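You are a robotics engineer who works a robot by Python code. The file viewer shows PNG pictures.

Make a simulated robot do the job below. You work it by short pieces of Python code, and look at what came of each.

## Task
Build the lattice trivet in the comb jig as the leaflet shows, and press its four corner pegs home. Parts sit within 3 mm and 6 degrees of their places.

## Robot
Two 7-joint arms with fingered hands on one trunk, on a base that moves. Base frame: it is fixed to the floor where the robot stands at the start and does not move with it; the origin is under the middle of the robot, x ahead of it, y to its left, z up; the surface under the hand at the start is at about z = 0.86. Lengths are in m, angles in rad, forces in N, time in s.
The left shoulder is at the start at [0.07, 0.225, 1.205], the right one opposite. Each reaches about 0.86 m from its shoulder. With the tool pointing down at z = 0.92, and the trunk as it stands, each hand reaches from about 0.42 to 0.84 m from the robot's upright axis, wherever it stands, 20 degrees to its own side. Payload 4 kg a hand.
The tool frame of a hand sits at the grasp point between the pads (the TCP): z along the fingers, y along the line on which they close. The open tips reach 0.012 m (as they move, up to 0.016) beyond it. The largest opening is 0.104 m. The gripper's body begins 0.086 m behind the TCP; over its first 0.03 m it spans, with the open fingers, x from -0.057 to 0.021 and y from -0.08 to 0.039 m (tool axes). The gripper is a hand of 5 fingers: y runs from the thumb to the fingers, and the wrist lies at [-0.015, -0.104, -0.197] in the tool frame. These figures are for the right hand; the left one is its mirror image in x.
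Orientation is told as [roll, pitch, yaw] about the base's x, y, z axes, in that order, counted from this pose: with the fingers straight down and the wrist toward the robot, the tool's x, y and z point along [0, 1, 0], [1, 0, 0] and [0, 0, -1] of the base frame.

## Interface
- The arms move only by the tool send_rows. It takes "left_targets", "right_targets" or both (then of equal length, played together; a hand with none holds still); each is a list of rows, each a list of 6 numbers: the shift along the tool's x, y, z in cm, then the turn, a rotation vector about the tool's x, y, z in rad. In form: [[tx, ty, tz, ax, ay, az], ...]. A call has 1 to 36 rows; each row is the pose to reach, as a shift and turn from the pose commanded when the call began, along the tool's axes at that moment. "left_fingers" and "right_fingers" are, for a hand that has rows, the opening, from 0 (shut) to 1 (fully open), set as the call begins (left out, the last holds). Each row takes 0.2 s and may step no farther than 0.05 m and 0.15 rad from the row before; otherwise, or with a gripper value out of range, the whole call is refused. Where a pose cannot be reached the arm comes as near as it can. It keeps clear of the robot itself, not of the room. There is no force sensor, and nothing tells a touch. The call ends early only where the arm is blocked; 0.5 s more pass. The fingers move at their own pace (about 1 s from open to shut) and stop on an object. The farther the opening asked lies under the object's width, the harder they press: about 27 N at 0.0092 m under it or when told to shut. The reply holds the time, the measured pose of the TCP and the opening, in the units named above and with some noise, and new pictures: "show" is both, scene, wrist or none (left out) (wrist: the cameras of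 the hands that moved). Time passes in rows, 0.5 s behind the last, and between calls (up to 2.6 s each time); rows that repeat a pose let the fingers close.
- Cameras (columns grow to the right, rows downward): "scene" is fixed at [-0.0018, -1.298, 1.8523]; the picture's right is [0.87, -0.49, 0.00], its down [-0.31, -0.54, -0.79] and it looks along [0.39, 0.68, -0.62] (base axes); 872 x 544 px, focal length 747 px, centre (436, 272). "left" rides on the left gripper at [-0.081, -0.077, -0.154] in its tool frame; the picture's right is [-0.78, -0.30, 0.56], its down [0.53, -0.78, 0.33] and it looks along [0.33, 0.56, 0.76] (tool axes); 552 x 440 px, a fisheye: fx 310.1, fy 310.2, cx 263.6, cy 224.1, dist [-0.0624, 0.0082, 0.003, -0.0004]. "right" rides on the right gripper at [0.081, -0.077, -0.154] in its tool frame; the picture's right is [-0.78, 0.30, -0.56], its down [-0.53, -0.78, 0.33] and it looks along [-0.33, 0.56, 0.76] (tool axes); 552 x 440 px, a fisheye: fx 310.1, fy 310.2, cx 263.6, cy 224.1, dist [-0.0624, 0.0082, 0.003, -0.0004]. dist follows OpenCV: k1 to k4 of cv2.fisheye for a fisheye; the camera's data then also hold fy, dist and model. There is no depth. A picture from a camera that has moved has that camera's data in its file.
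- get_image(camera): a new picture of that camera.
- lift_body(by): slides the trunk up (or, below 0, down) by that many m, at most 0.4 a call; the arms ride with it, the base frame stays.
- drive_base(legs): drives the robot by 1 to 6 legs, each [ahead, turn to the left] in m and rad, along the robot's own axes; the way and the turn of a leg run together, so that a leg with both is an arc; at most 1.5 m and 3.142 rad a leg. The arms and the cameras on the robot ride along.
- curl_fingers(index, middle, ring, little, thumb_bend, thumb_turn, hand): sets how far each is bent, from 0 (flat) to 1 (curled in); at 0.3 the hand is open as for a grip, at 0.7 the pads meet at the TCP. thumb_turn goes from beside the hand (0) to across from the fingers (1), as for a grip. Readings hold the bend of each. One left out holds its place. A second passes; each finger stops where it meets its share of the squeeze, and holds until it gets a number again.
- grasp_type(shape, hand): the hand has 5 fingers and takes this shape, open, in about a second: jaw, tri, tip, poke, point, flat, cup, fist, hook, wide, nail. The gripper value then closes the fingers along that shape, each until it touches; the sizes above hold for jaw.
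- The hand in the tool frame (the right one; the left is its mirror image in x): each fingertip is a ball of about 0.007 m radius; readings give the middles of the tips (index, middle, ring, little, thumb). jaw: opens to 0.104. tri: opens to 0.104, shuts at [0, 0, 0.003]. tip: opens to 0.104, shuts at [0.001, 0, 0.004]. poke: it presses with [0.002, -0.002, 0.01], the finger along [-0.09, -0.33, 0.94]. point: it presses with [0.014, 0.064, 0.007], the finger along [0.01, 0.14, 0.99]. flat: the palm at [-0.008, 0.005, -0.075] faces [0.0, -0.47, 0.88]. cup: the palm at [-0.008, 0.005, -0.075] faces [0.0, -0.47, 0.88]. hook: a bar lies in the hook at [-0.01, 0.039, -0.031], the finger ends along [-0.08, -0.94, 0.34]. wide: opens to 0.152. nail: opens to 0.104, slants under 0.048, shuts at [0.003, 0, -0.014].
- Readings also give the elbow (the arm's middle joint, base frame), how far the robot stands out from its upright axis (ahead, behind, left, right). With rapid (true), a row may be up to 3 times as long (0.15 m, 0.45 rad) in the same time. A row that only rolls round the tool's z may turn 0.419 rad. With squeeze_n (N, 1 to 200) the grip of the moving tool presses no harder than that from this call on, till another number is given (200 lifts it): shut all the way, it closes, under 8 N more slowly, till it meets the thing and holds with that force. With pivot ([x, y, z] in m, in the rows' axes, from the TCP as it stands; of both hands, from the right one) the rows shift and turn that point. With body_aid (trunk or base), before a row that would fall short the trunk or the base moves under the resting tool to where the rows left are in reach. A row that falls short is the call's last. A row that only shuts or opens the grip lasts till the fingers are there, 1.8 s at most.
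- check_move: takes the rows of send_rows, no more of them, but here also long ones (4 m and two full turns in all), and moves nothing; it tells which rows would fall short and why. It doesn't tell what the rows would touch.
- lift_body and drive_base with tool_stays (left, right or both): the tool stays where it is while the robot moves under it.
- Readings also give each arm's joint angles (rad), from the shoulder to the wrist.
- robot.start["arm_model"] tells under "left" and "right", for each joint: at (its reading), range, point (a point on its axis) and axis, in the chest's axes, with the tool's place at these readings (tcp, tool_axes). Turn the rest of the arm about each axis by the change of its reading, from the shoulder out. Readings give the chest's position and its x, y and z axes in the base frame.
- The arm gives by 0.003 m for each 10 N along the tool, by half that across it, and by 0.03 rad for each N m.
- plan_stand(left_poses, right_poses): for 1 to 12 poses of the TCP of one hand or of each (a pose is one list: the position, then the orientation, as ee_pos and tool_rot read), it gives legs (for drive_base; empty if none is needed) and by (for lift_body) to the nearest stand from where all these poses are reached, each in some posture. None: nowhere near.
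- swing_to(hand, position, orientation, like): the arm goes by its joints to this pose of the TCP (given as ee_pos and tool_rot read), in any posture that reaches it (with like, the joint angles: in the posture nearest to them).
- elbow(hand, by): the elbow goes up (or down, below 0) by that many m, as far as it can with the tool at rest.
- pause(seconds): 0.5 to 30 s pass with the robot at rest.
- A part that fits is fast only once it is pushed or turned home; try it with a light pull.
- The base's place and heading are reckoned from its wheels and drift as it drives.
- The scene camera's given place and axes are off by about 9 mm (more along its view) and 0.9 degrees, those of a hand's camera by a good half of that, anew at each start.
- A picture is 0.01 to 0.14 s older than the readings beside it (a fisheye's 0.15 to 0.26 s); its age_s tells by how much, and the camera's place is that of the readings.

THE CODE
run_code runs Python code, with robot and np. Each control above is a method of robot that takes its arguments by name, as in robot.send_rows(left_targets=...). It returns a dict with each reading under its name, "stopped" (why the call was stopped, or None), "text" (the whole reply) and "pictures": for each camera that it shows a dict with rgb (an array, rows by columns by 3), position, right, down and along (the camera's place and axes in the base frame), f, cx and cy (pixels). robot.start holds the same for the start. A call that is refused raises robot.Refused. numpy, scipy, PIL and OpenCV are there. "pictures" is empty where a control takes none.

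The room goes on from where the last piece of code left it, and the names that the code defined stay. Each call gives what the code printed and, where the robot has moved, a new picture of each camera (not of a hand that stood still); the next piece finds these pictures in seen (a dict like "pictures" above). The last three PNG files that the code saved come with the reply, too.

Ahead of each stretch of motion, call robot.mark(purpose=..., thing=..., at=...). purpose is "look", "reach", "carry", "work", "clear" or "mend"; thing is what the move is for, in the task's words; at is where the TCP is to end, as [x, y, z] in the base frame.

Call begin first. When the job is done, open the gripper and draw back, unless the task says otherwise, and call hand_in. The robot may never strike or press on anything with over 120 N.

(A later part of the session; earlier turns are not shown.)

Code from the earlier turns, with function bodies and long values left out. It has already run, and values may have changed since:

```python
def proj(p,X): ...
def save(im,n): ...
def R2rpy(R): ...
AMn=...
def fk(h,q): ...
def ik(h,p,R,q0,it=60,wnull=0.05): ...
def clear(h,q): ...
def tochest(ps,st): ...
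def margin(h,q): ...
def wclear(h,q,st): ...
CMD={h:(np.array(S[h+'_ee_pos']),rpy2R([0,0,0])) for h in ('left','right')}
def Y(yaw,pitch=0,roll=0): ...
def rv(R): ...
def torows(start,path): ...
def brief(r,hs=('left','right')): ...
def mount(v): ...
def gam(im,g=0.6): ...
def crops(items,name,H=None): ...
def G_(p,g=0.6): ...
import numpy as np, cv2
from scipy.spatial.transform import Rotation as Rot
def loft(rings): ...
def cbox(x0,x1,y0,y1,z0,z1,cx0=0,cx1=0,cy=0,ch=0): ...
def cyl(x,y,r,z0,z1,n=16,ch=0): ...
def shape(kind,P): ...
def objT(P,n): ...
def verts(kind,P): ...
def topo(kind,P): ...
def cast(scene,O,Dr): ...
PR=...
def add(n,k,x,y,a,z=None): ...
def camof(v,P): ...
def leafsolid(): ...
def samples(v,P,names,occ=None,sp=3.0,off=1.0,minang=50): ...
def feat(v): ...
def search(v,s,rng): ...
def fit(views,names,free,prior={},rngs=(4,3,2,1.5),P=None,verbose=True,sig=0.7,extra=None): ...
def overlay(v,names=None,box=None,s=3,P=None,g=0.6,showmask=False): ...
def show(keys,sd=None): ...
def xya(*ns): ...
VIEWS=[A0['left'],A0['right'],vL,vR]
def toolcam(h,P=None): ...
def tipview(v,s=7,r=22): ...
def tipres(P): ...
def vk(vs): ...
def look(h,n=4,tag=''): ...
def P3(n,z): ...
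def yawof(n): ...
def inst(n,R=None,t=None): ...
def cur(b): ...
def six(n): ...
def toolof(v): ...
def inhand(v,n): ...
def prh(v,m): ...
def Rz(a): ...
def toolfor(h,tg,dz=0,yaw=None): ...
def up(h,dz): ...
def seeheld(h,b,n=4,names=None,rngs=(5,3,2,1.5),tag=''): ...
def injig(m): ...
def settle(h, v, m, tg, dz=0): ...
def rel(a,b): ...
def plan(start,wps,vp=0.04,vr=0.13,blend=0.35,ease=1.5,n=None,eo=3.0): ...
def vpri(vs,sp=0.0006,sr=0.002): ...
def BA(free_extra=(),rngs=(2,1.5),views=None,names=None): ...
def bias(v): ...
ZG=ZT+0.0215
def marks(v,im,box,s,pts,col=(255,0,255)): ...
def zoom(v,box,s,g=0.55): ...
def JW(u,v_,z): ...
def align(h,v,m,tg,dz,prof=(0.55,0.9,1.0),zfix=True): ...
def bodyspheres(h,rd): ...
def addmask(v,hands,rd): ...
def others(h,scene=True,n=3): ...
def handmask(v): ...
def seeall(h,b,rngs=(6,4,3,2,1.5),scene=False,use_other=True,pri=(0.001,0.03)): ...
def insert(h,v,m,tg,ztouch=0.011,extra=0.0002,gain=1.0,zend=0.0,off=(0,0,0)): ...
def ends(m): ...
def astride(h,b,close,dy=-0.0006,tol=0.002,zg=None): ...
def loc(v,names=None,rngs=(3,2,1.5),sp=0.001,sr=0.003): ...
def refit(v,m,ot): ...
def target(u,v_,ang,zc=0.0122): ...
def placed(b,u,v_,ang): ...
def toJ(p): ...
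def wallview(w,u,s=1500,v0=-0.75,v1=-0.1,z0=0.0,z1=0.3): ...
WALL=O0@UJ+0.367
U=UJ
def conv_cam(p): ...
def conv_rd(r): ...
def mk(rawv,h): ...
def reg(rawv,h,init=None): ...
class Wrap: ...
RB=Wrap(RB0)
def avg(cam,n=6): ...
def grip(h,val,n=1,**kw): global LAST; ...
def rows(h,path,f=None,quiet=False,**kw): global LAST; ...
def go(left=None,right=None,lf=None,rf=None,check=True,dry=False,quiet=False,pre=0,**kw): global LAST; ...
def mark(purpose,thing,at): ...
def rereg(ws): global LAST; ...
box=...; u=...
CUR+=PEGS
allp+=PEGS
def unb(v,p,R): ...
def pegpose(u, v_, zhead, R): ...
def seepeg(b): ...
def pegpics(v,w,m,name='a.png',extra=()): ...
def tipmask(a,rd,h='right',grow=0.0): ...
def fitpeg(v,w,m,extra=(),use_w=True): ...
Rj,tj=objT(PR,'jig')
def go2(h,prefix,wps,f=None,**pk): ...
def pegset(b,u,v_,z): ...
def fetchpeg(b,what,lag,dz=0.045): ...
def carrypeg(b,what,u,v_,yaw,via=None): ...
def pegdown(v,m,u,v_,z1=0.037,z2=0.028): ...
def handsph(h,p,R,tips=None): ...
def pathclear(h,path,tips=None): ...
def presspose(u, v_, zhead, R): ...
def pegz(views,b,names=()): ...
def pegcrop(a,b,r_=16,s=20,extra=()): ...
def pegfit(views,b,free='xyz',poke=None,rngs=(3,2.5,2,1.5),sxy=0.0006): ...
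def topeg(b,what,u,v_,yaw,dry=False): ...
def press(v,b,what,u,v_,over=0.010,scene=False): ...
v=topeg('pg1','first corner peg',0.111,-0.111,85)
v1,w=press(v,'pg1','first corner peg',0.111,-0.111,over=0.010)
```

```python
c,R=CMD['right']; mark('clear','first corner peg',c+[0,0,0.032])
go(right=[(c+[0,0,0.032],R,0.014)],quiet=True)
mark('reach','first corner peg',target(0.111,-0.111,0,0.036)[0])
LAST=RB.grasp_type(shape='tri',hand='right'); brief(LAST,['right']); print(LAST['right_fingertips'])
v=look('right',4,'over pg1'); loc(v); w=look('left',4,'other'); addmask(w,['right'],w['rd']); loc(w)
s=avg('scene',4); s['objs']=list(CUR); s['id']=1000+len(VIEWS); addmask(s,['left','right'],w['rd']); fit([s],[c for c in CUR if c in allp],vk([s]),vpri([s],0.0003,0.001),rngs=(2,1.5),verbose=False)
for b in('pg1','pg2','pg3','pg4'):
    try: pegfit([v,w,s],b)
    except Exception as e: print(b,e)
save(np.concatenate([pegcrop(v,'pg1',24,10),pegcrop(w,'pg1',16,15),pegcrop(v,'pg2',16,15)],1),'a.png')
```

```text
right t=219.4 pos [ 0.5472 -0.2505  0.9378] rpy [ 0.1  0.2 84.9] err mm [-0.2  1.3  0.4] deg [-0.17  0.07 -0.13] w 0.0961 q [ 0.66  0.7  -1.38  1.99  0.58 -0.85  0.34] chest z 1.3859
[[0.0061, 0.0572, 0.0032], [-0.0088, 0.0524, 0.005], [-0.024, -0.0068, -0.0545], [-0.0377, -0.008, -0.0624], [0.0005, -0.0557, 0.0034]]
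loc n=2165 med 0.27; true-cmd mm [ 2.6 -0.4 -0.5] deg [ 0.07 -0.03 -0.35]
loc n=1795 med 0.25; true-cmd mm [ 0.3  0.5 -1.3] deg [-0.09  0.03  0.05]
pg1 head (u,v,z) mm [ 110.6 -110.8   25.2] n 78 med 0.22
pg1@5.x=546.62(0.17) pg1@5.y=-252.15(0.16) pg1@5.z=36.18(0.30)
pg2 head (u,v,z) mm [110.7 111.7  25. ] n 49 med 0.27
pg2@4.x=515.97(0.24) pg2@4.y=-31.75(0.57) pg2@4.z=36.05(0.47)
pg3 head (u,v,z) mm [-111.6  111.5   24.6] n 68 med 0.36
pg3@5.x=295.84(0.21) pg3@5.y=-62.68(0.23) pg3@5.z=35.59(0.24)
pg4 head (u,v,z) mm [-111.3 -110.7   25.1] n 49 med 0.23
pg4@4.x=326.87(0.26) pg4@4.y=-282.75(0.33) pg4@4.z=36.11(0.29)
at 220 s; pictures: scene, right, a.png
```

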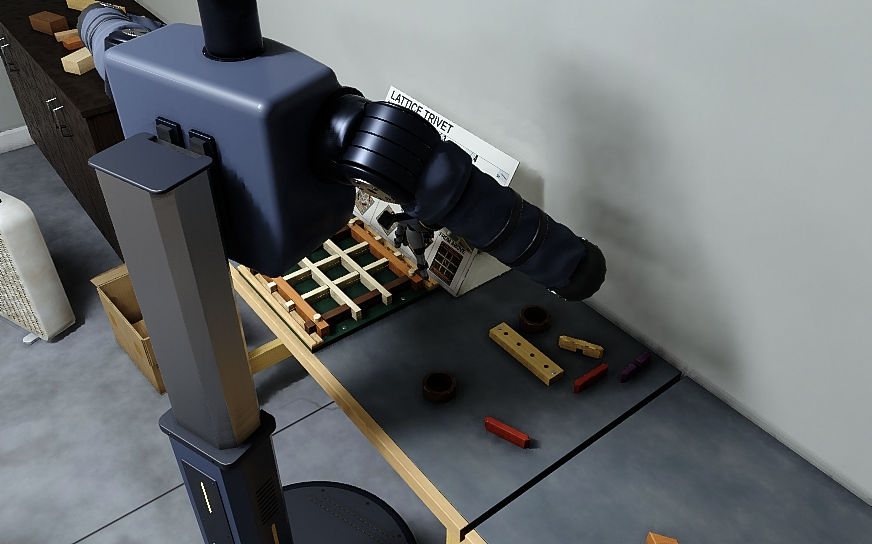

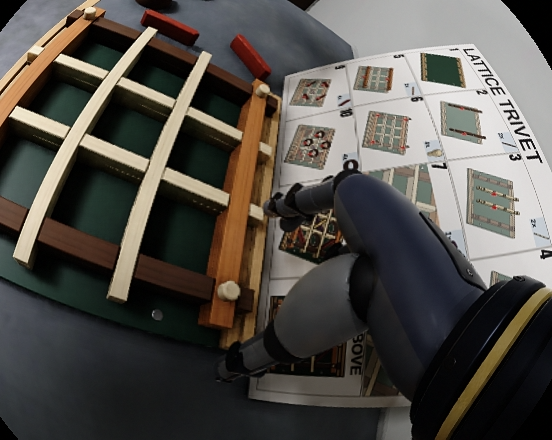

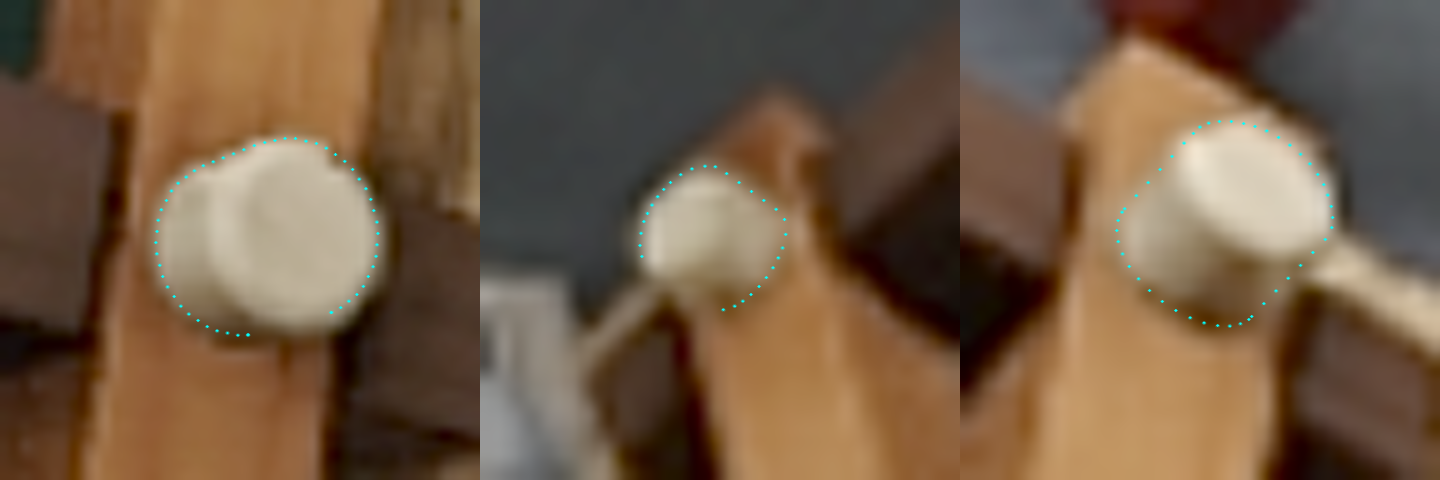

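```python
def barz(views,names):
    P0=dict(PR); out=[]
    for b in names:
        m=cur(b); fr=[m+'.z',m+'.p']
        try:
            fit(views,[m],fr,{m+'.z':(PR[m+'.z'],0.003),m+'.p':(PR[m+'.p'],0.03)},rngs=(2.5,2,1.5),verbose=False); print(b,end=' '); ends(m)
        except Exception as e: print(b,e)
    PR.update(P0)
barz([v,w,s],['o1','o2','dkR','dkL','luR','luL','ldR','ldL'])
R=toolof(v)[1]; pc=objT(PR,cur('pg1'))[1]; p,R=unb(v,pc+[0,0,0.0110]+R[:,1]*0.0008,R)
mark('reach','first corner peg',p); go(right=[(p+[0,0,0.012],R),(p,R)],rf=0.22,vp=0.008,pre=2)
v0=look('right',3,'round pg1'); loc(v0); print(np.round(inhand(v0,cur('pg1'))[0]*1e3,1))
```

```text
o1 ends (u,v,z) mm [[-111.0, -130.0, 0.6], [-111.0, 130.0, 1.1]]
o2 ends (u,v,z) mm [[111.0, -130.0, 0.6], [111.0, 130.0, 1.1]]
dkR ends (u,v,z) mm [[-129.7, -111.2, 0.3], [130.3, -111.6, 0.4]]
dkL ends (u,v,z) mm [[-130.0, 111.4, 0.7], [130.0, 111.5, 0.4]]
luR ends (u,v,z) mm [[-130.1, -35.9, 0.3], [129.9, -36.6, 0.8]]
luL ends (u,v,z) mm [[-130.0, 36.3, 0.5], [130.0, 36.4, 0.3]]
ldR ends (u,v,z) mm [[-36.0, -130.0, 0.8], [-36.0, 130.0, 1.2]]
ldL ends (u,v,z) mm [[36.0, -130.0, 1.9], [36.0, 130.0, 0.3]]
right t=223.1 pos [ 0.544  -0.2507  0.9082] rpy [ 0.1  0.2 84.9] err mm [-0.1  0.3  0.8] deg [-0.17  0.07 -0.13] w 0.0223 q [ 0.62  0.67 -1.39  1.92  0.53 -0.8   0.33] chest z 1.3859
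  tips [[0.0093, 0.0178, 0.004], [-0.0088, 0.0172, 0.0047]] [0.0004, -0.0195, 0.0026]
loc n=2112 med 0.26; true-cmd mm [ 1.7 -0.4  0.4] deg [ 0.09  0.02 -0.36]
[-0.9 -0.7 11.6]
at 223 s; pictures: scene, right
```

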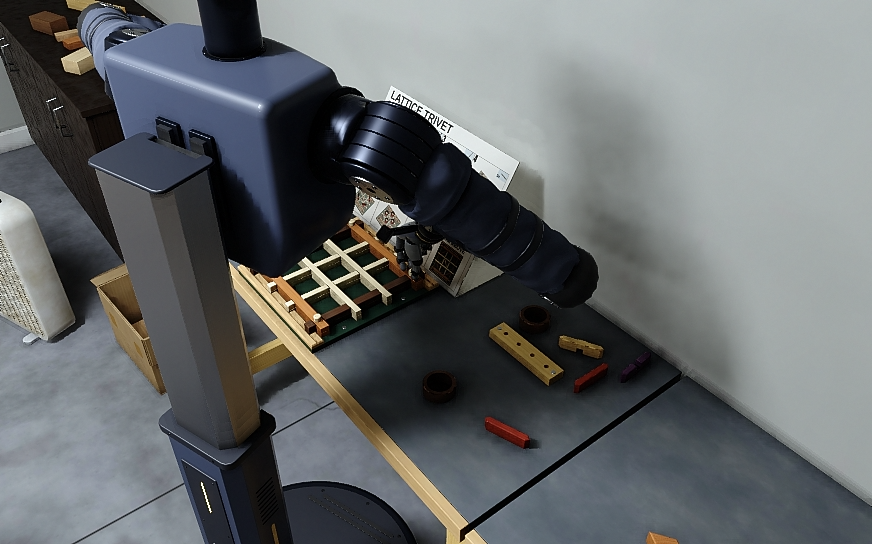

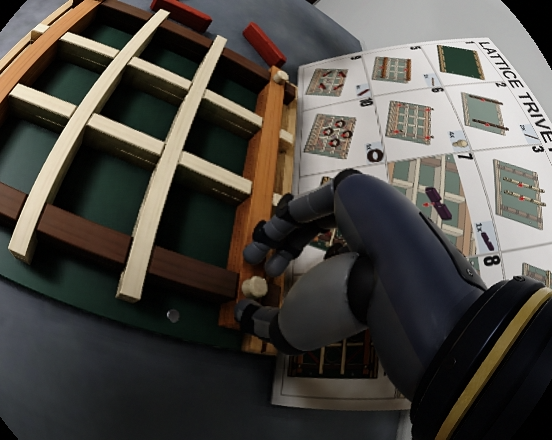

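```python
c,R=CMD['right']; mark('work','first corner peg',c+[0,0,0.003])
w0=look('left',4,'before pull'); addmask(w0,['right'],w0['rd'])
rows('right',[(c,R)]*4+[(c+[0,0,d],R) for d in(0.001,0.002,0.003,0.0032)],f=0.055)
v1=look('right',4,'pull'); loc(v1,names=['jig']); w=look('left',4,'pull'); addmask(w,['right'],w['rd']); loc(w,names=['jig'])
barz([v1,w],['o2','dkR','ldL','luR'])
P0=dict(PR); pegfit([w],'pg1',free='z'); PR.update(P0)
u=proj(camof(w,PR),objT(PR,cur('pg1'))[1]).round().astype(int); box=(u[0]-30,u[1]-25,u[0]+40,u[1]+45)
save(np.concatenate([zoom(w0,box,9),zoom(w,box,9)],1),'a.png')
```

```text
right t=225.8 pos [ 0.5441 -0.2498  0.9098] rpy [ 0.1  0.2 84.9] err mm [-0.   1.2 -0.8] deg [-0.17  0.07 -0.13] w 0.0085 q [ 0.62  0.67 -1.39  1.93  0.54 -0.8   0.33] chest z 1.3859
tips [[0.0096, 0.0076, 0.0031], [-0.0089, 0.0099, 0.0022]] [0.0002, -0.0117, 0.003]
loc n=389 med 0.39; true-cmd mm [ 2.2 -1.  -0.1] deg [-0.08 -0.13 -0.18]
loc n=359 med 0.15; true-cmd mm [ 0.2  0.5 -0.1] deg [0.05 0.01 0.05]
o2 ends (u,v,z) mm [[111.0, -130.0, 3.7], [111.0, 130.0, -0.0]]
dkR ends (u,v,z) mm [[-129.7, -111.2, -0.4], [130.3, -111.6, 3.1]]
ldL ends (u,v,z) mm [[36.0, -130.0, 4.3], [36.0, 130.0, -1.0]]
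luR ends (u,v,z) mm [[-130.1, -35.9, -0.9], [129.9, -36.6, 0.9]]
Traceback (most recent call last):
  File "code102", line 6, in <module>
    P0=dict(PR); pegfit([w],'pg1',free='z'); PR.update(P0)
                 ~~~~~~^^^^^^^^^^^^^^^^^^^^
  File "code94", line 11, in pegfit
    fr=[m+'.'+e for e in free]; sd=fit(views,[m],fr,{k:(PR[k],0.005 if k[-1]=='z' else sxy) for k in fr},rngs=rngs,verbose=False,sig=0.6)
                                   ~~~^^^^^^^^^^^^^^^^^^^^^^^^^^^^^^^^^^^^^^^^^^^^^^^^^^^^^^^^^^^^^^^^^^^^^^^^^^^^^^^^^^^^^^^^^^^^^^^^^^^
ValueError: need at least one array to concatenate
at 226 s; pictures: scene, right
```

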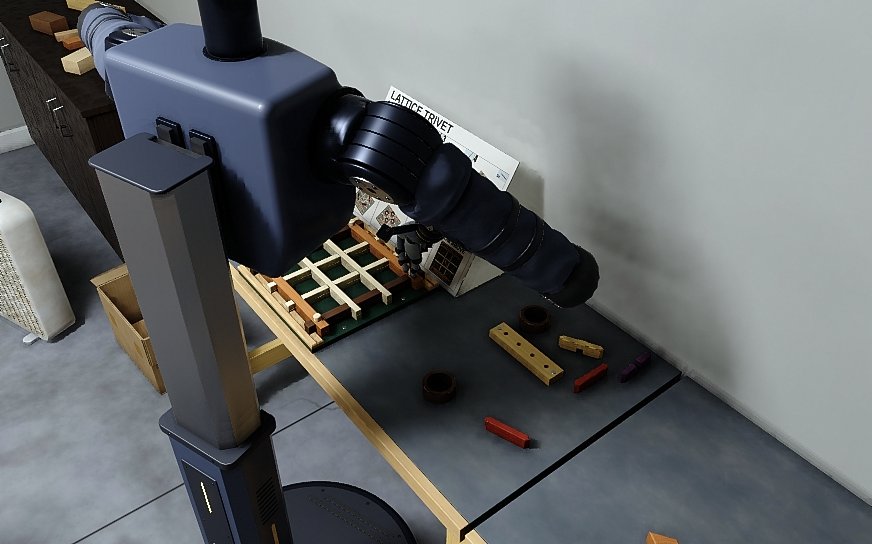

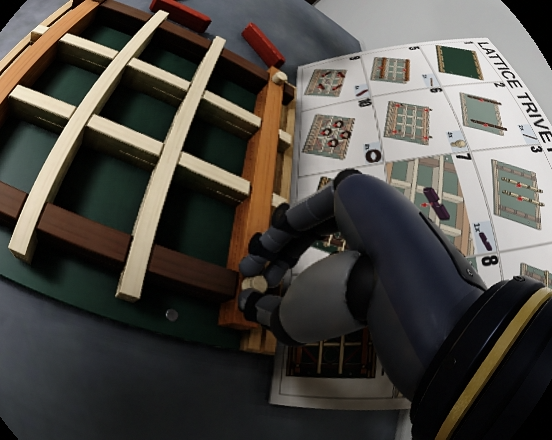

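```python
def nextpull(b,what,yaw,bs,prev):
    c,R=CMD['right']; mark('work',prev,c-[0,0,0.0032]); rows('right',[(c-[0,0,0.002],R),(c-[0,0,0.003],R)],quiet=True)
    c,R=CMD['right']; R2=Y(yaw); p=objT(PR,cur(b))[1]+[0,0,0.0112]+R2[:,1]*0.0008-np.array(bs)*1e-3
    wps=[(c+[0,0,0.028],R,0.014),(p+[0,0,0.03],R2),(p+[0,0,0.008],R2,0.013),(p,R2,0.007)]
    pathclear('right',plan(CMD['right'],wps,vp=0.04)); mark('reach',what,p); go(right=wps,vp=0.04,rf=0.22,pre=1)
    v0=look('right',3,'round '+b); loc(v0); t=inhand(v0,cur(b))[0]; print('peg in hand',np.round(t*1e3,1))
    if abs(t[0])>0.002 or abs(t[1])>0.003 or abs(t[2]-0.0112)>0.002: raise RuntimeError('off')
    pull(b,what)
def pull(b,what):
    c,R=CMD['right']; mark('work',what,c+[0,0,0.003])
    rows('right',[(c,R)]*4+[(c+[0,0,d],R) for d in(0.001,0.002,0.003,0.0032)],f=0.055)
    global v1,w
    v1=look('right',4,'pull'); loc(v1,names=['jig']); w=look('left',4,'pull'); addmask(w,['right'],w['rd']); loc(w,names=['jig'])
    barz([v1,w],['o1','o2','dkR','dkL'])
nextpull('pg2','second corner peg',85,(2.8,1.2,1.0),'first corner peg')
```

```text
clearance mm leaflet 36 wall 195 other arm 60 at rows [13  0  9] of 14
right t=230.7 pos [ 0.5143 -0.0307  0.9098] rpy [ 0.1  0.2 84.9] err mm [1.1 1.5 3.5] deg [-0.17  0.07 -0.13] w 0.0241 q [ 0.76  0.01 -1.39  1.29  0.56 -0.86  0.31] chest z 1.385
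  tips [[0.009, 0.0194, 0.0033], [-0.01, 0.0181, 0.0036]] [0.0008, -0.0193, 0.003]
loc n=1425 med 0.27; true-cmd mm [2.5 1.3 1.1] deg [ 0.17 -0.05 -0.13]
peg in hand [-0.3 -0.9 11.3]
right t=233.3 pos [ 0.5137 -0.0324  0.9106] rpy [ 0.1  0.1 84.9] err mm [ 0.5 -0.2  1.1] deg [-0.05  0.06 -0.13] w 0.0077 q [ 0.76  0.01 -1.39  1.3   0.56 -0.86  0.31] chest z 1.385
tips [[0.0078, 0.0103, 0.0033], [-0.0074, 0.0094, 0.0035]] [-0.0002, -0.0119, 0.0032]
loc n=204 med 0.20; true-cmd mm [ 2.3 -0.  -0.2] deg [ 0.03 -0.05 -0.15]
loc n=360 med 0.17; true-cmd mm [ 0.1  0.7 -0.4] deg [ 0.05 -0.01  0.05]
o1 ends (u,v,z) mm [[-111.0, -130.0, 0.2], [-111.0, 130.0, 1.3]]
o2 ends (u,v,z) mm [[111.0, -130.0, 1.4], [111.0, 130.0, 2.1]]
dkR ends (u,v,z) mm [[-129.7, -111.2, -0.1], [130.3, -111.6, 0.1]]
dkL ends (u,v,z) mm [[-130.0, 111.4, 0.5], [130.0, 111.5, 1.3]]
at 233 s; pictures: scene, right
```

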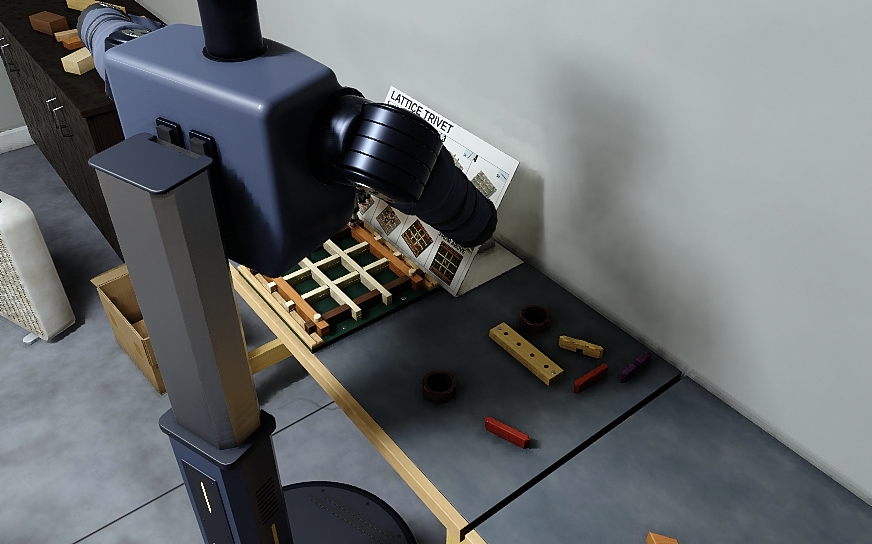

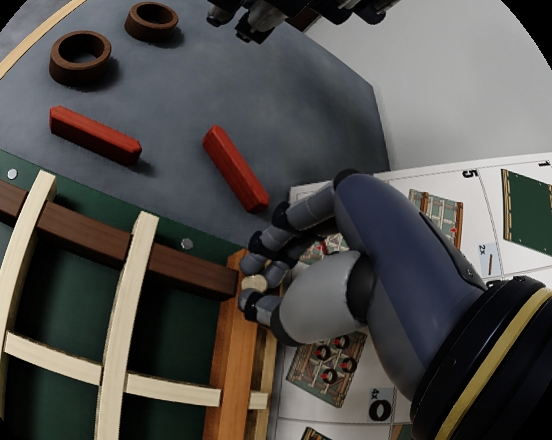

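```python
def pullcmp(b):
    v0=[q for q in VIEWS if q['tag']=='round '+b][-1]; P0=dict(PR)
    m=cur(b); R0=toolof(v0); R1=toolof(v1); print('tool moved',np.round(Rj.T@(R1[0]-R0[0])*1e3,1))
    for a in(v0,v1):
        loc(a,names=['jig']); print('tool',np.round(Rj.T@(toolof(a)[0]-tj)*1e3,1))
        barz([a],['o2' if PR[m+'.x']>0.42 else 'o1','dkL' if toJ(P3(m,0))[1]>0 else 'dkR'])
    box=(205,235,305,335); save(np.concatenate([zoom(v0,box,7),zoom(v1,box,7)],1),'a.png')
pullcmp('pg2')
```

```text
Traceback (most recent call last):
  File "code104", line 8, in <module>
    pullcmp('pg2')
    ~~~~~~~^^^^^^^
  File "code104", line 2, in pullcmp
    v0=[q for q in VIEWS if q['tag']=='round '+b][-1]; P0=dict(PR)
                            ~^^^^^^^
KeyError: 'tag'
at 233 s; pictures: none, as the robot has not moved
```

```python
def pullcmp(b):
    v0=[q for q in VIEWS if q.get('tag')=='round '+b][-1]
    m=cur(b)
    for a in(v0,v1):
        loc(a,names=['jig']); print('tool',np.round(Rj.T@(toolof(a)[0]-tj)*1e3,1))
        barz([a],['o2' if PR[m+'.x']>0.42 else 'o1','dkL' if toJ(P3(m,0))[1]>0 else 'dkR'])
    box=(205,235,305,335); save(np.concatenate([zoom(v0,box,7),zoom(v1,box,7)],1),'a.png')
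pullcmp('pg2')
```

```text
loc n=202 med 0.15; true-cmd mm [2.4 0.8 1.6] deg [ 0.13 -0.24 -0.22]
tool [110.4 112.2  36.9]
o2 ends (u,v,z) mm [[111.0, -130.0, 1.1], [111.0, 130.0, 0.8]]
dkL ends (u,v,z) mm [[-130.0, 111.4, -1.4], [130.0, 111.5, -0.5]]
loc n=204 med 0.20; true-cmd mm [ 2.3 -0.  -0.2] deg [ 0.03 -0.05 -0.15]
tool [110.2 111.4  38.3]
o2 ends (u,v,z) mm [[111.0, -130.0, 2.3], [111.0, 130.0, 1.8]]
dkL ends (u,v,z) mm [[-130.0, 111.4, 0.0], [130.0, 111.5, 1.4]]
at 233 s; pictures: a.png
```

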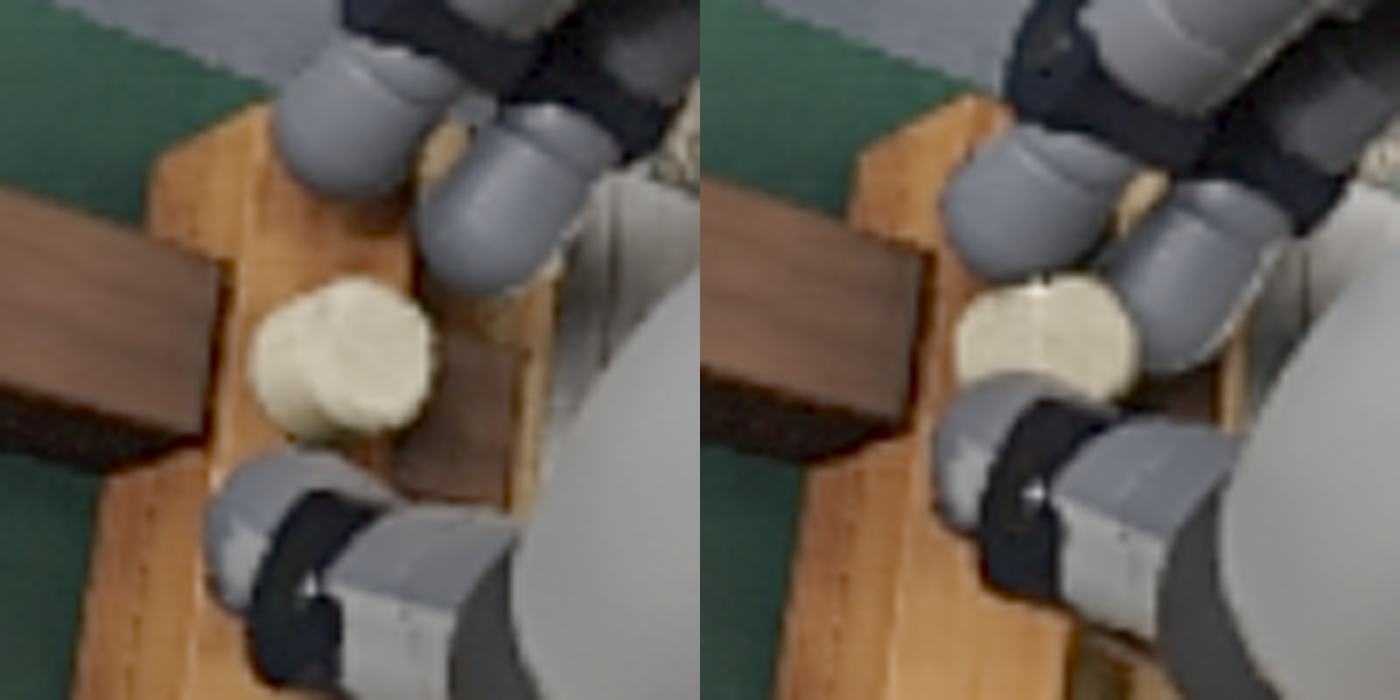

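```python
def pull(b,what):
    c,R=CMD['right']; mark('work',what,c+[0,0,0.003])
    rows('right',[(c,R)]*4+[(c+[0,0,d],R) for d in(0.001,0.0024,0.0036,0.004)],f=0.055)
    global v1
    v1=look('right',4,'pull'); pullcmp(b)
nextpull('pg3','third corner peg',95,(1.8,1.4,0.8),'second corner peg')
```

```text
clearance mm leaflet 39 wall 196 other arm 28 at rows [0 0 4] of 14
right t=238.2 pos [ 0.2949 -0.062   0.9079] rpy [-0.2  0.  95. ] err mm [0.9 1.3 1.9] deg [ 0.02 -0.23  0.02] w 0.0245 q [ 0.54 -0.12 -1.62  1.54  0.23 -1.06  0.55] chest z 1.3846
  tips [[0.0089, 0.0182, 0.0044], [-0.007, 0.0185, 0.0044]] [0.0002, -0.0195, 0.0021]
loc n=979 med 0.27; true-cmd mm [2.7 1.6 1.2] deg [ 0.21  0.08 -0.16]
peg in hand [ 0.9 -1.  11.5]
right t=240.3 pos [ 0.2941 -0.0618  0.9107] rpy [-0.1  0.  95. ] err mm [0.1 1.5 0.7] deg [ 0.01 -0.11  0.02] w 0.0081 q [ 0.54 -0.12 -1.61  1.55  0.23 -1.06  0.55] chest z 1.3846
tips [[0.0081, 0.0081, 0.003], [-0.009, 0.0079, 0.0042]] [0.0004, -0.0131, 0.0024]
loc n=282 med 0.18; true-cmd mm [2.3 0.5 3.4] deg [-0.   -0.02 -0.17]
tool [-111.2  111.4   38.4]
o1 ends (u,v,z) mm [[-111.0, -130.0, 3.6], [-111.0, 130.0, 2.2]]
dkL ends (u,v,z) mm [[-130.0, 111.4, -0.0], [130.0, 111.5, -0.2]]
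loc n=261 med 0.25; true-cmd mm [-0.3 -0.1  1.5] deg [-0.07 -0.02 -0.26]
tool [-113.9  111.1   40.5]
o1 ends (u,v,z) mm [[-111.0, -130.0, 2.2], [-111.0, 130.0, -2.5]]
dkL ends (u,v,z) mm [[-130.0, 111.4, 1.0], [130.0, 111.5, 3.6]]
at 240 s; pictures: scene, right, a.png
```

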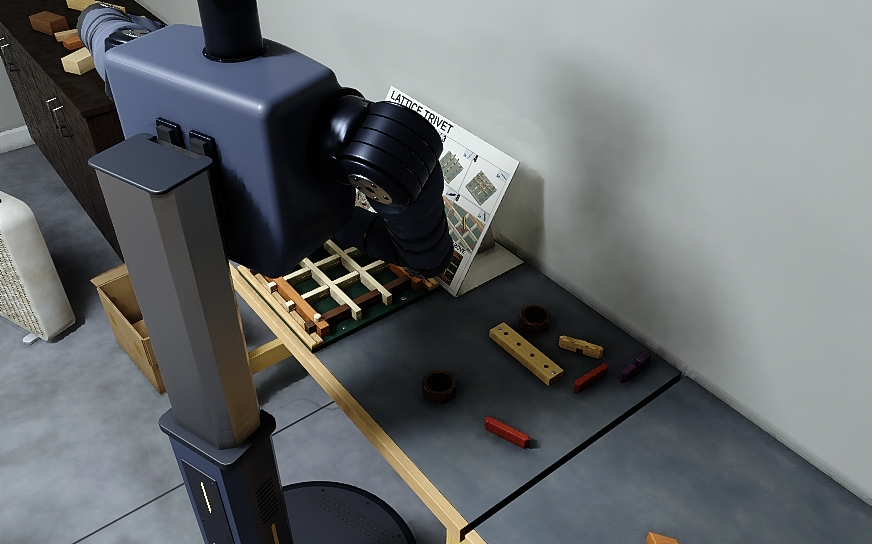

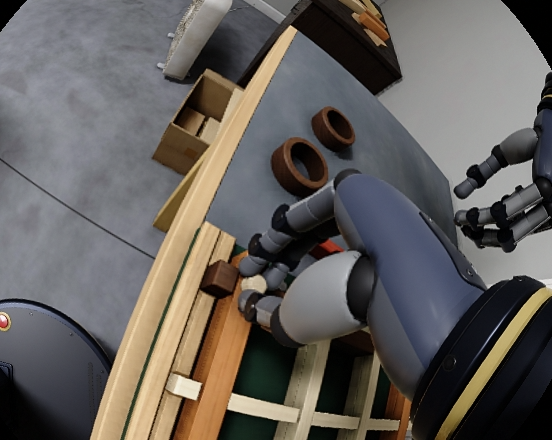

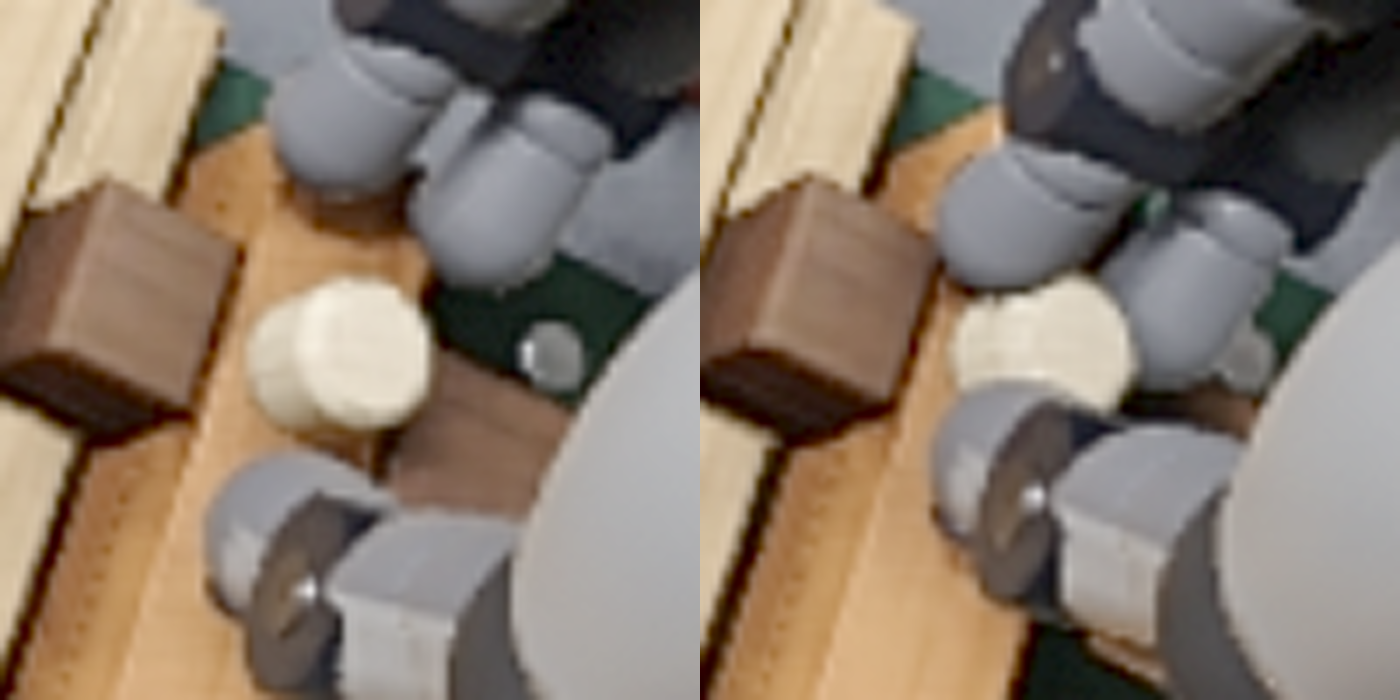

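```python
c,R=CMD['right']
def nextpull(b,what,yaw,bs,prev):
    c,R=CMD['right']; mark('work',prev,c-[0,0,0.004]); rows('right',[(c-[0,0,0.0025],R),(c-[0,0,0.0038],R)],quiet=True)
    c,R=CMD['right']; R2=Y(yaw); p=objT(PR,cur(b))[1]+[0,0,0.0112]+R2[:,1]*0.0008-np.array(bs)*1e-3
    wps=[(c+[0,0,0.028],R,0.014),(p+[0,0,0.03],R2),(p+[0,0,0.008],R2,0.013),(p,R2,0.007)]
    pathclear('right',plan(CMD['right'],wps,vp=0.04)); mark('reach',what,p); go(right=wps,vp=0.04,rf=0.22,pre=1)
    v0=look('right',3,'round '+b); loc(v0); t=inhand(v0,cur(b))[0]; print('peg in hand',np.round(t*1e3,1))
    if abs(t[0])>0.002 or abs(t[1])>0.003 or abs(t[2]-0.0112)>0.002: raise RuntimeError('off')
    pull(b,what)
nextpull('pg4','fourth corner peg',95,(1.2,0.0,0.3),'third corner peg')
```

```text
clearance mm leaflet 234 wall 418 other arm 79 at rows [13  9  1] of 14
right t=245.2 pos [ 0.3245 -0.2793  0.9082] rpy [-0.1  0.  95. ] err mm [-1.1  2.7  1.2] deg [ 0.01 -0.11  0.02] w 0.0224 q [ 0.44  0.52 -1.74  2.18 -0.02 -1.06  0.65] chest z 1.3851
  tips [[0.0075, 0.0178, 0.0045], [-0.0096, 0.0194, 0.0036]] [0.0, -0.0186, 0.0028]
loc n=1272 med 0.30; true-cmd mm [2.  0.9 0.4] deg [ 0.17 -0.04 -0.12]
peg in hand [ 0.9 -1.7 11.3]
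right t=247.9 pos [ 0.3253 -0.2803  0.9102] rpy [-0.1  0.1 95. ] err mm [-0.3  1.7 -0.8] deg [-0.05 -0.12  0.02] w 0.0073 q [ 0.44  0.52 -1.74  2.19 -0.02 -1.07  0.65] chest z 1.3855
tips [[0.008, 0.0079, 0.0038], [-0.0086, 0.0095, 0.0028]] [0.0006, -0.0118, 0.0015]
loc n=504 med 0.30; true-cmd mm [1.9 0.7 1.4] deg [ 0.06 -0.07 -0.19]
tool [-110.5 -109.3   37.4]
o1 ends (u,v,z) mm [[-111.0, -130.0, 2.1], [-111.0, 130.0, 2.0]]
dkR ends (u,v,z) mm [[-129.7, -111.2, 1.1], [130.3, -111.6, 1.2]]
loc n=510 med 0.30; true-cmd mm [-1.2 -0.8  1. ] deg [-0.16 -0.15 -0.19]
tool [-113.7 -110.3   41. ]
o1 ends (u,v,z) mm [[-111.0, -130.0, -1.2], [-111.0, 130.0, -1.9]]
dkR ends (u,v,z) mm [[-129.7, -111.2, 1.4], [130.3, -111.6, 6.5]]
at 248 s; pictures: scene, right, a.png
```

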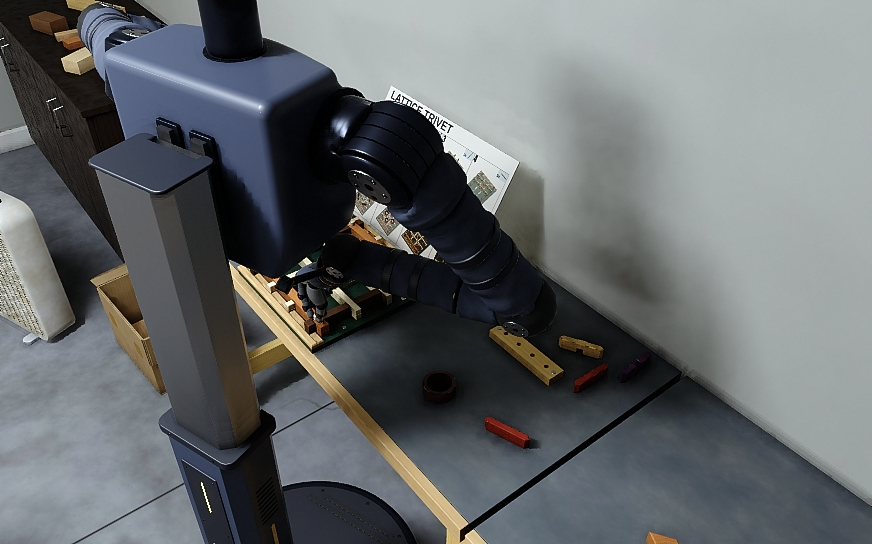

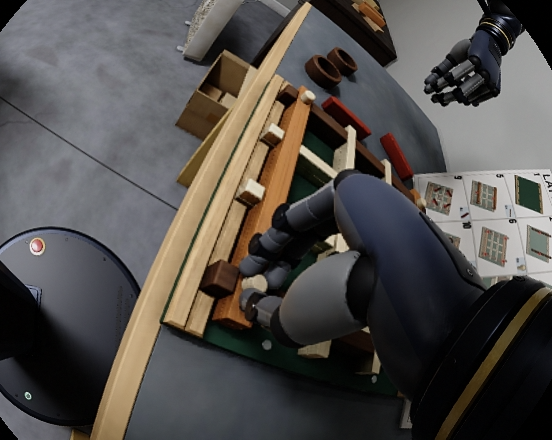

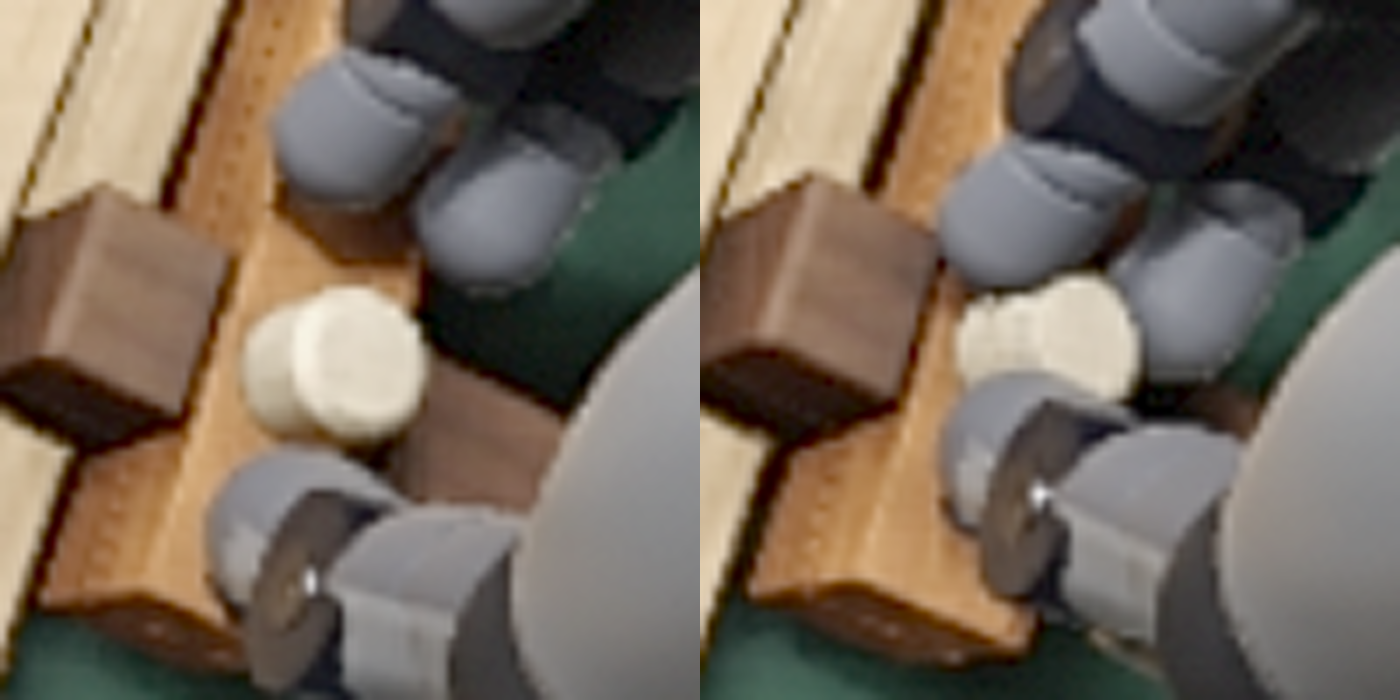

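```python
ST=(0.187,-0.391,0.47,0.18)
print(AMn['right']['rg'].T, WALL-tj@U, toJ(P3('pur',0)),yawof('pur'))
def ps(p,R): return list(p)+list(R2rpy(R))
def armchk(h,p,R,q0=None,st=ST):
    q,e=ik(h,*tochest(ps(p,R),st),LAST[h+'_joint angles'] if q0 is None else q0,it=60)
    pp,RR,P,A=fk(h,q); Rb=Rz(st[2]); W=lambda a:Rb@a+[st[0],st[1],1.2048+st[3]]
    print('e %.4f margin %.2f body %.3f world %.3f'%(e,margin(h,q),clear(h,q),wclear(h,q,st)),'q',np.round(q,2),'elbow',toJ(W(P[3])),'wrist',toJ(W(P[5]))); return q
Ry=lambda a:Rot.from_euler('y',a,degrees=True).as_matrix()
for tl in(0,-8,-12,-16):
    R=Y(yawof('pur')+90)@Ry(tl); p=P3('pur',ZG+0.001); print(tl,np.round(R[:,2],2)); armchk('right',p,R); pathclear('right',[(p,R)])
    go(right=[up('right',0.04),(p+[0,0,0.05],R),(p,R)],dry=True)
    R=Y(53)@Ry(tl); p=JW(0,0,ZG+0.012); armchk('right',p,R); go(right=[up('right',0.04),(p+[0,0,0.05],R),(p,R)],dry=True)
print({k:round(PR[k],4) for k in PR if '.' not in k})
```

```text
np.float64(-0.0), 'v81_4': np.float64(-0.0029), 'v81_5': np.float64(-0.0013), 'v82_0': np.float64(0.0005), 'v82_1': np.float64(-0.001), 'v82_2': np.float64(0.0009), 'v82_3': np.float64(-0.0009), 'v82_4': np.float64(-0.0039), 'v82_5': np.float64(0.001), 'v83_0': np.float64(0.0026), 'v83_1': np.float64(0.0004), 'v83_2': np.float64(-0.0004), 'v83_3': np.float64(0.0031), 'v83_4': np.float64(-0.0013), 'v83_5': np.float64(0.0013), 'v84_0': np.float64(0.0003), 'v84_1': np.float64(-0.0001), 'v84_2': np.float64(-0.0008), 'v84_3': np.float64(-0.0011), 'v84_4': np.float64(0.0009), 'v84_5': np.float64(-0.0009), 'v85_0': np.float64(0.0017), 'v85_1': np.float64(-0.0003), 'v85_2': np.float64(0.0005), 'v85_3': np.float64(0.003), 'v85_4': np.float64(0.0026), 'v85_5': np.float64(0.002), 'v86_0': np.float64(0.0006), 'v86_1':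 np.float64(-0.0002), 'v86_2': np.float64(-0.0009), 'v86_3': np.float64(-0.0009), 'v86_4': np.float64(0.0014), 'v86_5': np.float64(-0.0009), 'v87_0': np.float64(0.0002), 'v87_1': np.float64(-0.0001), 'v87_2': np.float64(0.0015), 'v87_3': np.float64(-0.0004), 'v87_4': np.float64(-0.0022), 'v87_5': np.float64(-0.0016), 'v88_0': np.float64(0.0), 'v88_1': np.float64(-0.0003), 'v88_2': np.float64(-0.0002), 'v88_3': np.float64(-0.0007), 'v88_4': np.float64(-0.002), 'v88_5': np.float64(-0.0004), 'v89_0': np.float64(0.0011), 'v89_1': np.float64(0.0006), 'v89_2': np.float64(-0.0004), 'v89_3': np.float64(0.0033), 'v89_4': np.float64(-0.0003), 'v89_5': np.float64(-0.0003), 'v90_0': np.float64(0.0001), 'v90_1': np.float64(-0.0002), 'v90_2': np.float64(-0.0011), 'v90_3': np.float64(-0.0004), 'v90_4': np.float64(-0.0001), 'v90_5': np.float64(-0.0005), 'v91_0': np.float64(0.0007), 'v91_1': np.float64(0.0005), 'v91_2': np.float64(-0.0006), 'v91_3': np.float64(0.0033), 'v91_4': np.float64(0.0005), 'v91_5': np.float64(0.001), 'v92_0': np.float64(0.0004), 'v92_1': np.float64(-0.0003), 'v92_2': np.float64(-0.0008), 'v92_3': np.float64(-0.0009), 'v92_4': np.float64(0.0007), 'v92_5': np.float64(-0.0006), 'v93_0': np.float64(0.0008), 'v93_1': np.float64(-0.0007), 'v93_2': np.float64(-0.0004), 'v93_3': np.float64(-0.0018), 'v93_4': np.float64(0.0002), 'v93_5': np.float64(-0.0009), 'v94_0': np.float64(0.0007), 'v94_1': np.float64(-0.0001), 'v94_2': np.float64(-0.0007), 'v94_3': np.float64(-0.0001), 'v94_4': np.float64(0.0007), 'v94_5': np.float64(-0.0009), 'v95_0': np.float64(0.0021), 'v95_1': np.float64(0.0005), 'v95_2': np.float64(-0.0009), 'v95_3': np.float64(0.0015), 'v95_4': np.float64(-0.0013), 'v95_5': np.float64(0.0001), 'v96_0': np.float64(0.0003), 'v96_1': np.float64(-0.0001), 'v96_2':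 np.float64(-0.0008), 'v96_3': np.float64(-0.0011), 'v96_4': np.float64(0.0003), 'v96_5': np.float64(-0.0008), 'v97_0': np.float64(0.0009), 'v97_1': np.float64(0.0003), 'v97_2': np.float64(0.0001), 'v97_3': np.float64(0.0024), 'v97_4': np.float64(0.0018), 'v97_5': np.float64(-0.0007), 'v98_0': np.float64(0.0005), 'v98_1': np.float64(-0.0001), 'v98_2': np.float64(-0.0008), 'v98_3': np.float64(-0.0012), 'v98_4': np.float64(0.0007), 'v98_5': np.float64(-0.0008), 'v99_0': np.float64(0.002), 'v99_1': np.float64(0.0007), 'v99_2': np.float64(-0.0017), 'v99_3': np.float64(0.0022), 'v99_4': np.float64(-0.0004), 'v99_5': np.float64(0.0002), 'v100_0': np.float64(0.0005), 'v100_1': np.float64(-0.0), 'v100_2': np.float64(-0.0009), 'v100_3': np.float64(-0.0013), 'v100_4': np.float64(0.0008), 'v100_5': np.float64(-0.0008), 'v101_0': np.float64(0.0002), 'v101_1': np.float64(0.0002), 'v101_2': np.float64(-0.0011), 'v101_3': np.float64(-0.0014), 'v101_4': np.float64(0.0006), 'v101_5': np.float64(-0.0006), 'v102_0': np.float64(0.0018), 'v102_1': np.float64(0.0012), 'v102_2': np.float64(0.0004), 'v102_3': np.float64(0.0019), 'v102_4': np.float64(-0.0002), 'v102_5': np.float64(-0.0007), 'v1103_0': np.float64(0.0), 'v1103_1': np.float64(0.0001), 'v1103_2': np.float64(-0.0001), 'v1103_3': np.float64(0.0), 'v1103_4': np.float64(0.0001), 'v1103_5': np.float64(-0.0001), 'v103_0': np.float64(0.0013), 'v103_1': np.float64(0.0012), 'v103_2': np.float64(-0.0009), 'v103_3': np.float64(0.0031), 'v103_4': np.float64(0.0001), 'v103_5': np.float64(0.0011), 'v104_0': np.float64(0.001), 'v104_1': np.float64(0.0006), 'v104_2': np.float64(-0.0006), 'v104_3': np.float64(0.0006), 'v104_4': np.float64(-0.002), 'v104_5': np.float64(-0.0022), 'v105_0': np.float64(0.002), 'v105_1': np.float64(0.0021), 'v105_2': np.float64(-0.001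), 'v105_3': np.float64(0.0022), 'v105_4': np.float64(0.0035), 'v105_5': np.float64(-0.0011), 'v106_0': np.float64(0.0021), 'v106_1': np.float64(0.0004), 'v106_2': np.float64(-0.0007), 'v106_3': np.float64(0.0027), 'v106_4': np.float64(0.0024), 'v106_5': np.float64(0.0009), 'v107_0': np.float64(0.0012), 'v107_1': np.float64(-0.0003), 'v107_2': np.float64(-0.0013), 'v107_3': np.float64(0.0005), 'v107_4': np.float64(-0.0004), 'v107_5': np.float64(-0.0022), 'v108_0': np.float64(0.001), 'v108_1': np.float64(0.0008), 'v108_2': np.float64(-0.0013), 'v108_3': np.float64(0.0041), 'v108_4': np.float64(0.0013), 'v108_5': np.float64(0.0021), 'v109_0': np.float64(0.0009), 'v109_1': np.float64(0.0002), 'v109_2': np.float64(-0.0012), 'v109_3': np.float64(0.0021), 'v109_4': np.float64(-0.0006), 'v109_5': np.float64(-0.0025), 'v110_0': np.float64(0.0007), 'v110_1': np.float64(-0.0001), 'v110_2': np.float64(-0.0013), 'v110_3': np.float64(0.0005), 'v110_4': np.float64(-0.001), 'v110_5': np.float64(-0.0021), 'v111_0': np.float64(0.0017), 'v111_1': np.float64(-0.0002), 'v111_2': np.float64(-0.0004), 'v111_3': np.float64(0.0011), 'v111_4': np.float64(-0.0008), 'v111_5': np.float64(-0.0033), 'v112_0': np.float64(0.0016), 'v112_1': np.float64(-0.0009), 'v112_2': np.float64(-0.0011), 'v112_3': np.float64(0.0015), 'v112_4': np.float64(0.0008), 'v112_5': np.float64(-0.0036), 'v113_0': np.float64(0.0011), 'v113_1': np.float64(0.0005), 'v113_2': np.float64(-0.002), 'v113_3': np.float64(0.0001), 'v113_4': np.float64(-0.0001), 'v113_5': np.float64(-0.0003), 'v1114_0': np.float64(0.0), 'v1114_1': np.float64(0.0001), 'v1114_2': np.float64(-0.0001), 'v1114_3': np.float64(0.0001), 'v1114_4': np.float64(0.0001), 'v1114_5': np.float64(-0.0001), 'v114_0': np.float64(0.0011), 'v114_1': np.float64(-0.0005), 'v114_2':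 np.float64(-0.0005), 'v114_3': np.float64(0.0034), 'v114_4': np.float64(0.0028), 'v114_5': np.float64(-0.0029), 'v116_0': np.float64(0.002), 'v116_1': np.float64(-0.0003), 'v116_2': np.float64(-0.0004), 'v116_3': np.float64(-0.002), 'v116_4': np.float64(-0.0027), 'v116_5': np.float64(0.0011), 'v117_0': np.float64(0.001), 'v117_1': np.float64(0.0004), 'v117_2': np.float64(-0.0007), 'v117_3': np.float64(0.0023), 'v117_4': np.float64(-0.0004), 'v117_5': np.float64(-0.0003), 'v118_0': np.float64(0.0014), 'v118_1': np.float64(0.0009), 'v118_2': np.float64(0.0004), 'v118_3': np.float64(0.0019), 'v118_4': np.float64(-0.0015), 'v118_5': np.float64(0.0003), 'v119_0': np.float64(0.0006), 'v119_1': np.float64(-0.0002), 'v119_2': np.float64(-0.0004), 'v119_3': np.float64(0.0002), 'v119_4': np.float64(-0.0007), 'v119_5': np.float64(0.001), 'v120_0': np.float64(0.0009), 'v120_1': np.float64(0.0002), 'v120_2': np.float64(-0.0008), 'v120_3': np.float64(0.0028), 'v120_4': np.float64(-0.0007), 'v120_5': np.float64(-0.0004), 'v121_0': np.float64(0.0009), 'v121_1': np.float64(-0.0001), 'v121_2': np.float64(0.0018), 'v121_3': np.float64(-0.0017), 'v121_4': np.float64(0.0017), 'v121_5': np.float64(-0.0011), 'v122_0': np.float64(-0.0011), 'v122_1': np.float64(-0.0007), 'v122_2': np.float64(0.0013), 'v122_3': np.float64(-0.0011), 'v122_4': np.float64(0.0008), 'v122_5': np.float64(-0.0025), 'v123_0': np.float64(0.0013), 'v123_1': np.float64(0.0012), 'v123_2': np.float64(0.0009), 'v123_3': np.float64(-0.0017), 'v123_4': np.float64(-0.0014), 'v123_5': np.float64(-0.0011), 'v124_0': np.float64(-0.0012), 'v124_1': np.float64(-0.0004), 'v124_2': np.float64(0.0004), 'v124_3': np.float64(-0.0006), 'v124_4': np.float64(-0.0014), 'v124_5': np.float64(-0.0011)}
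at 248 s; pictures: scene
```

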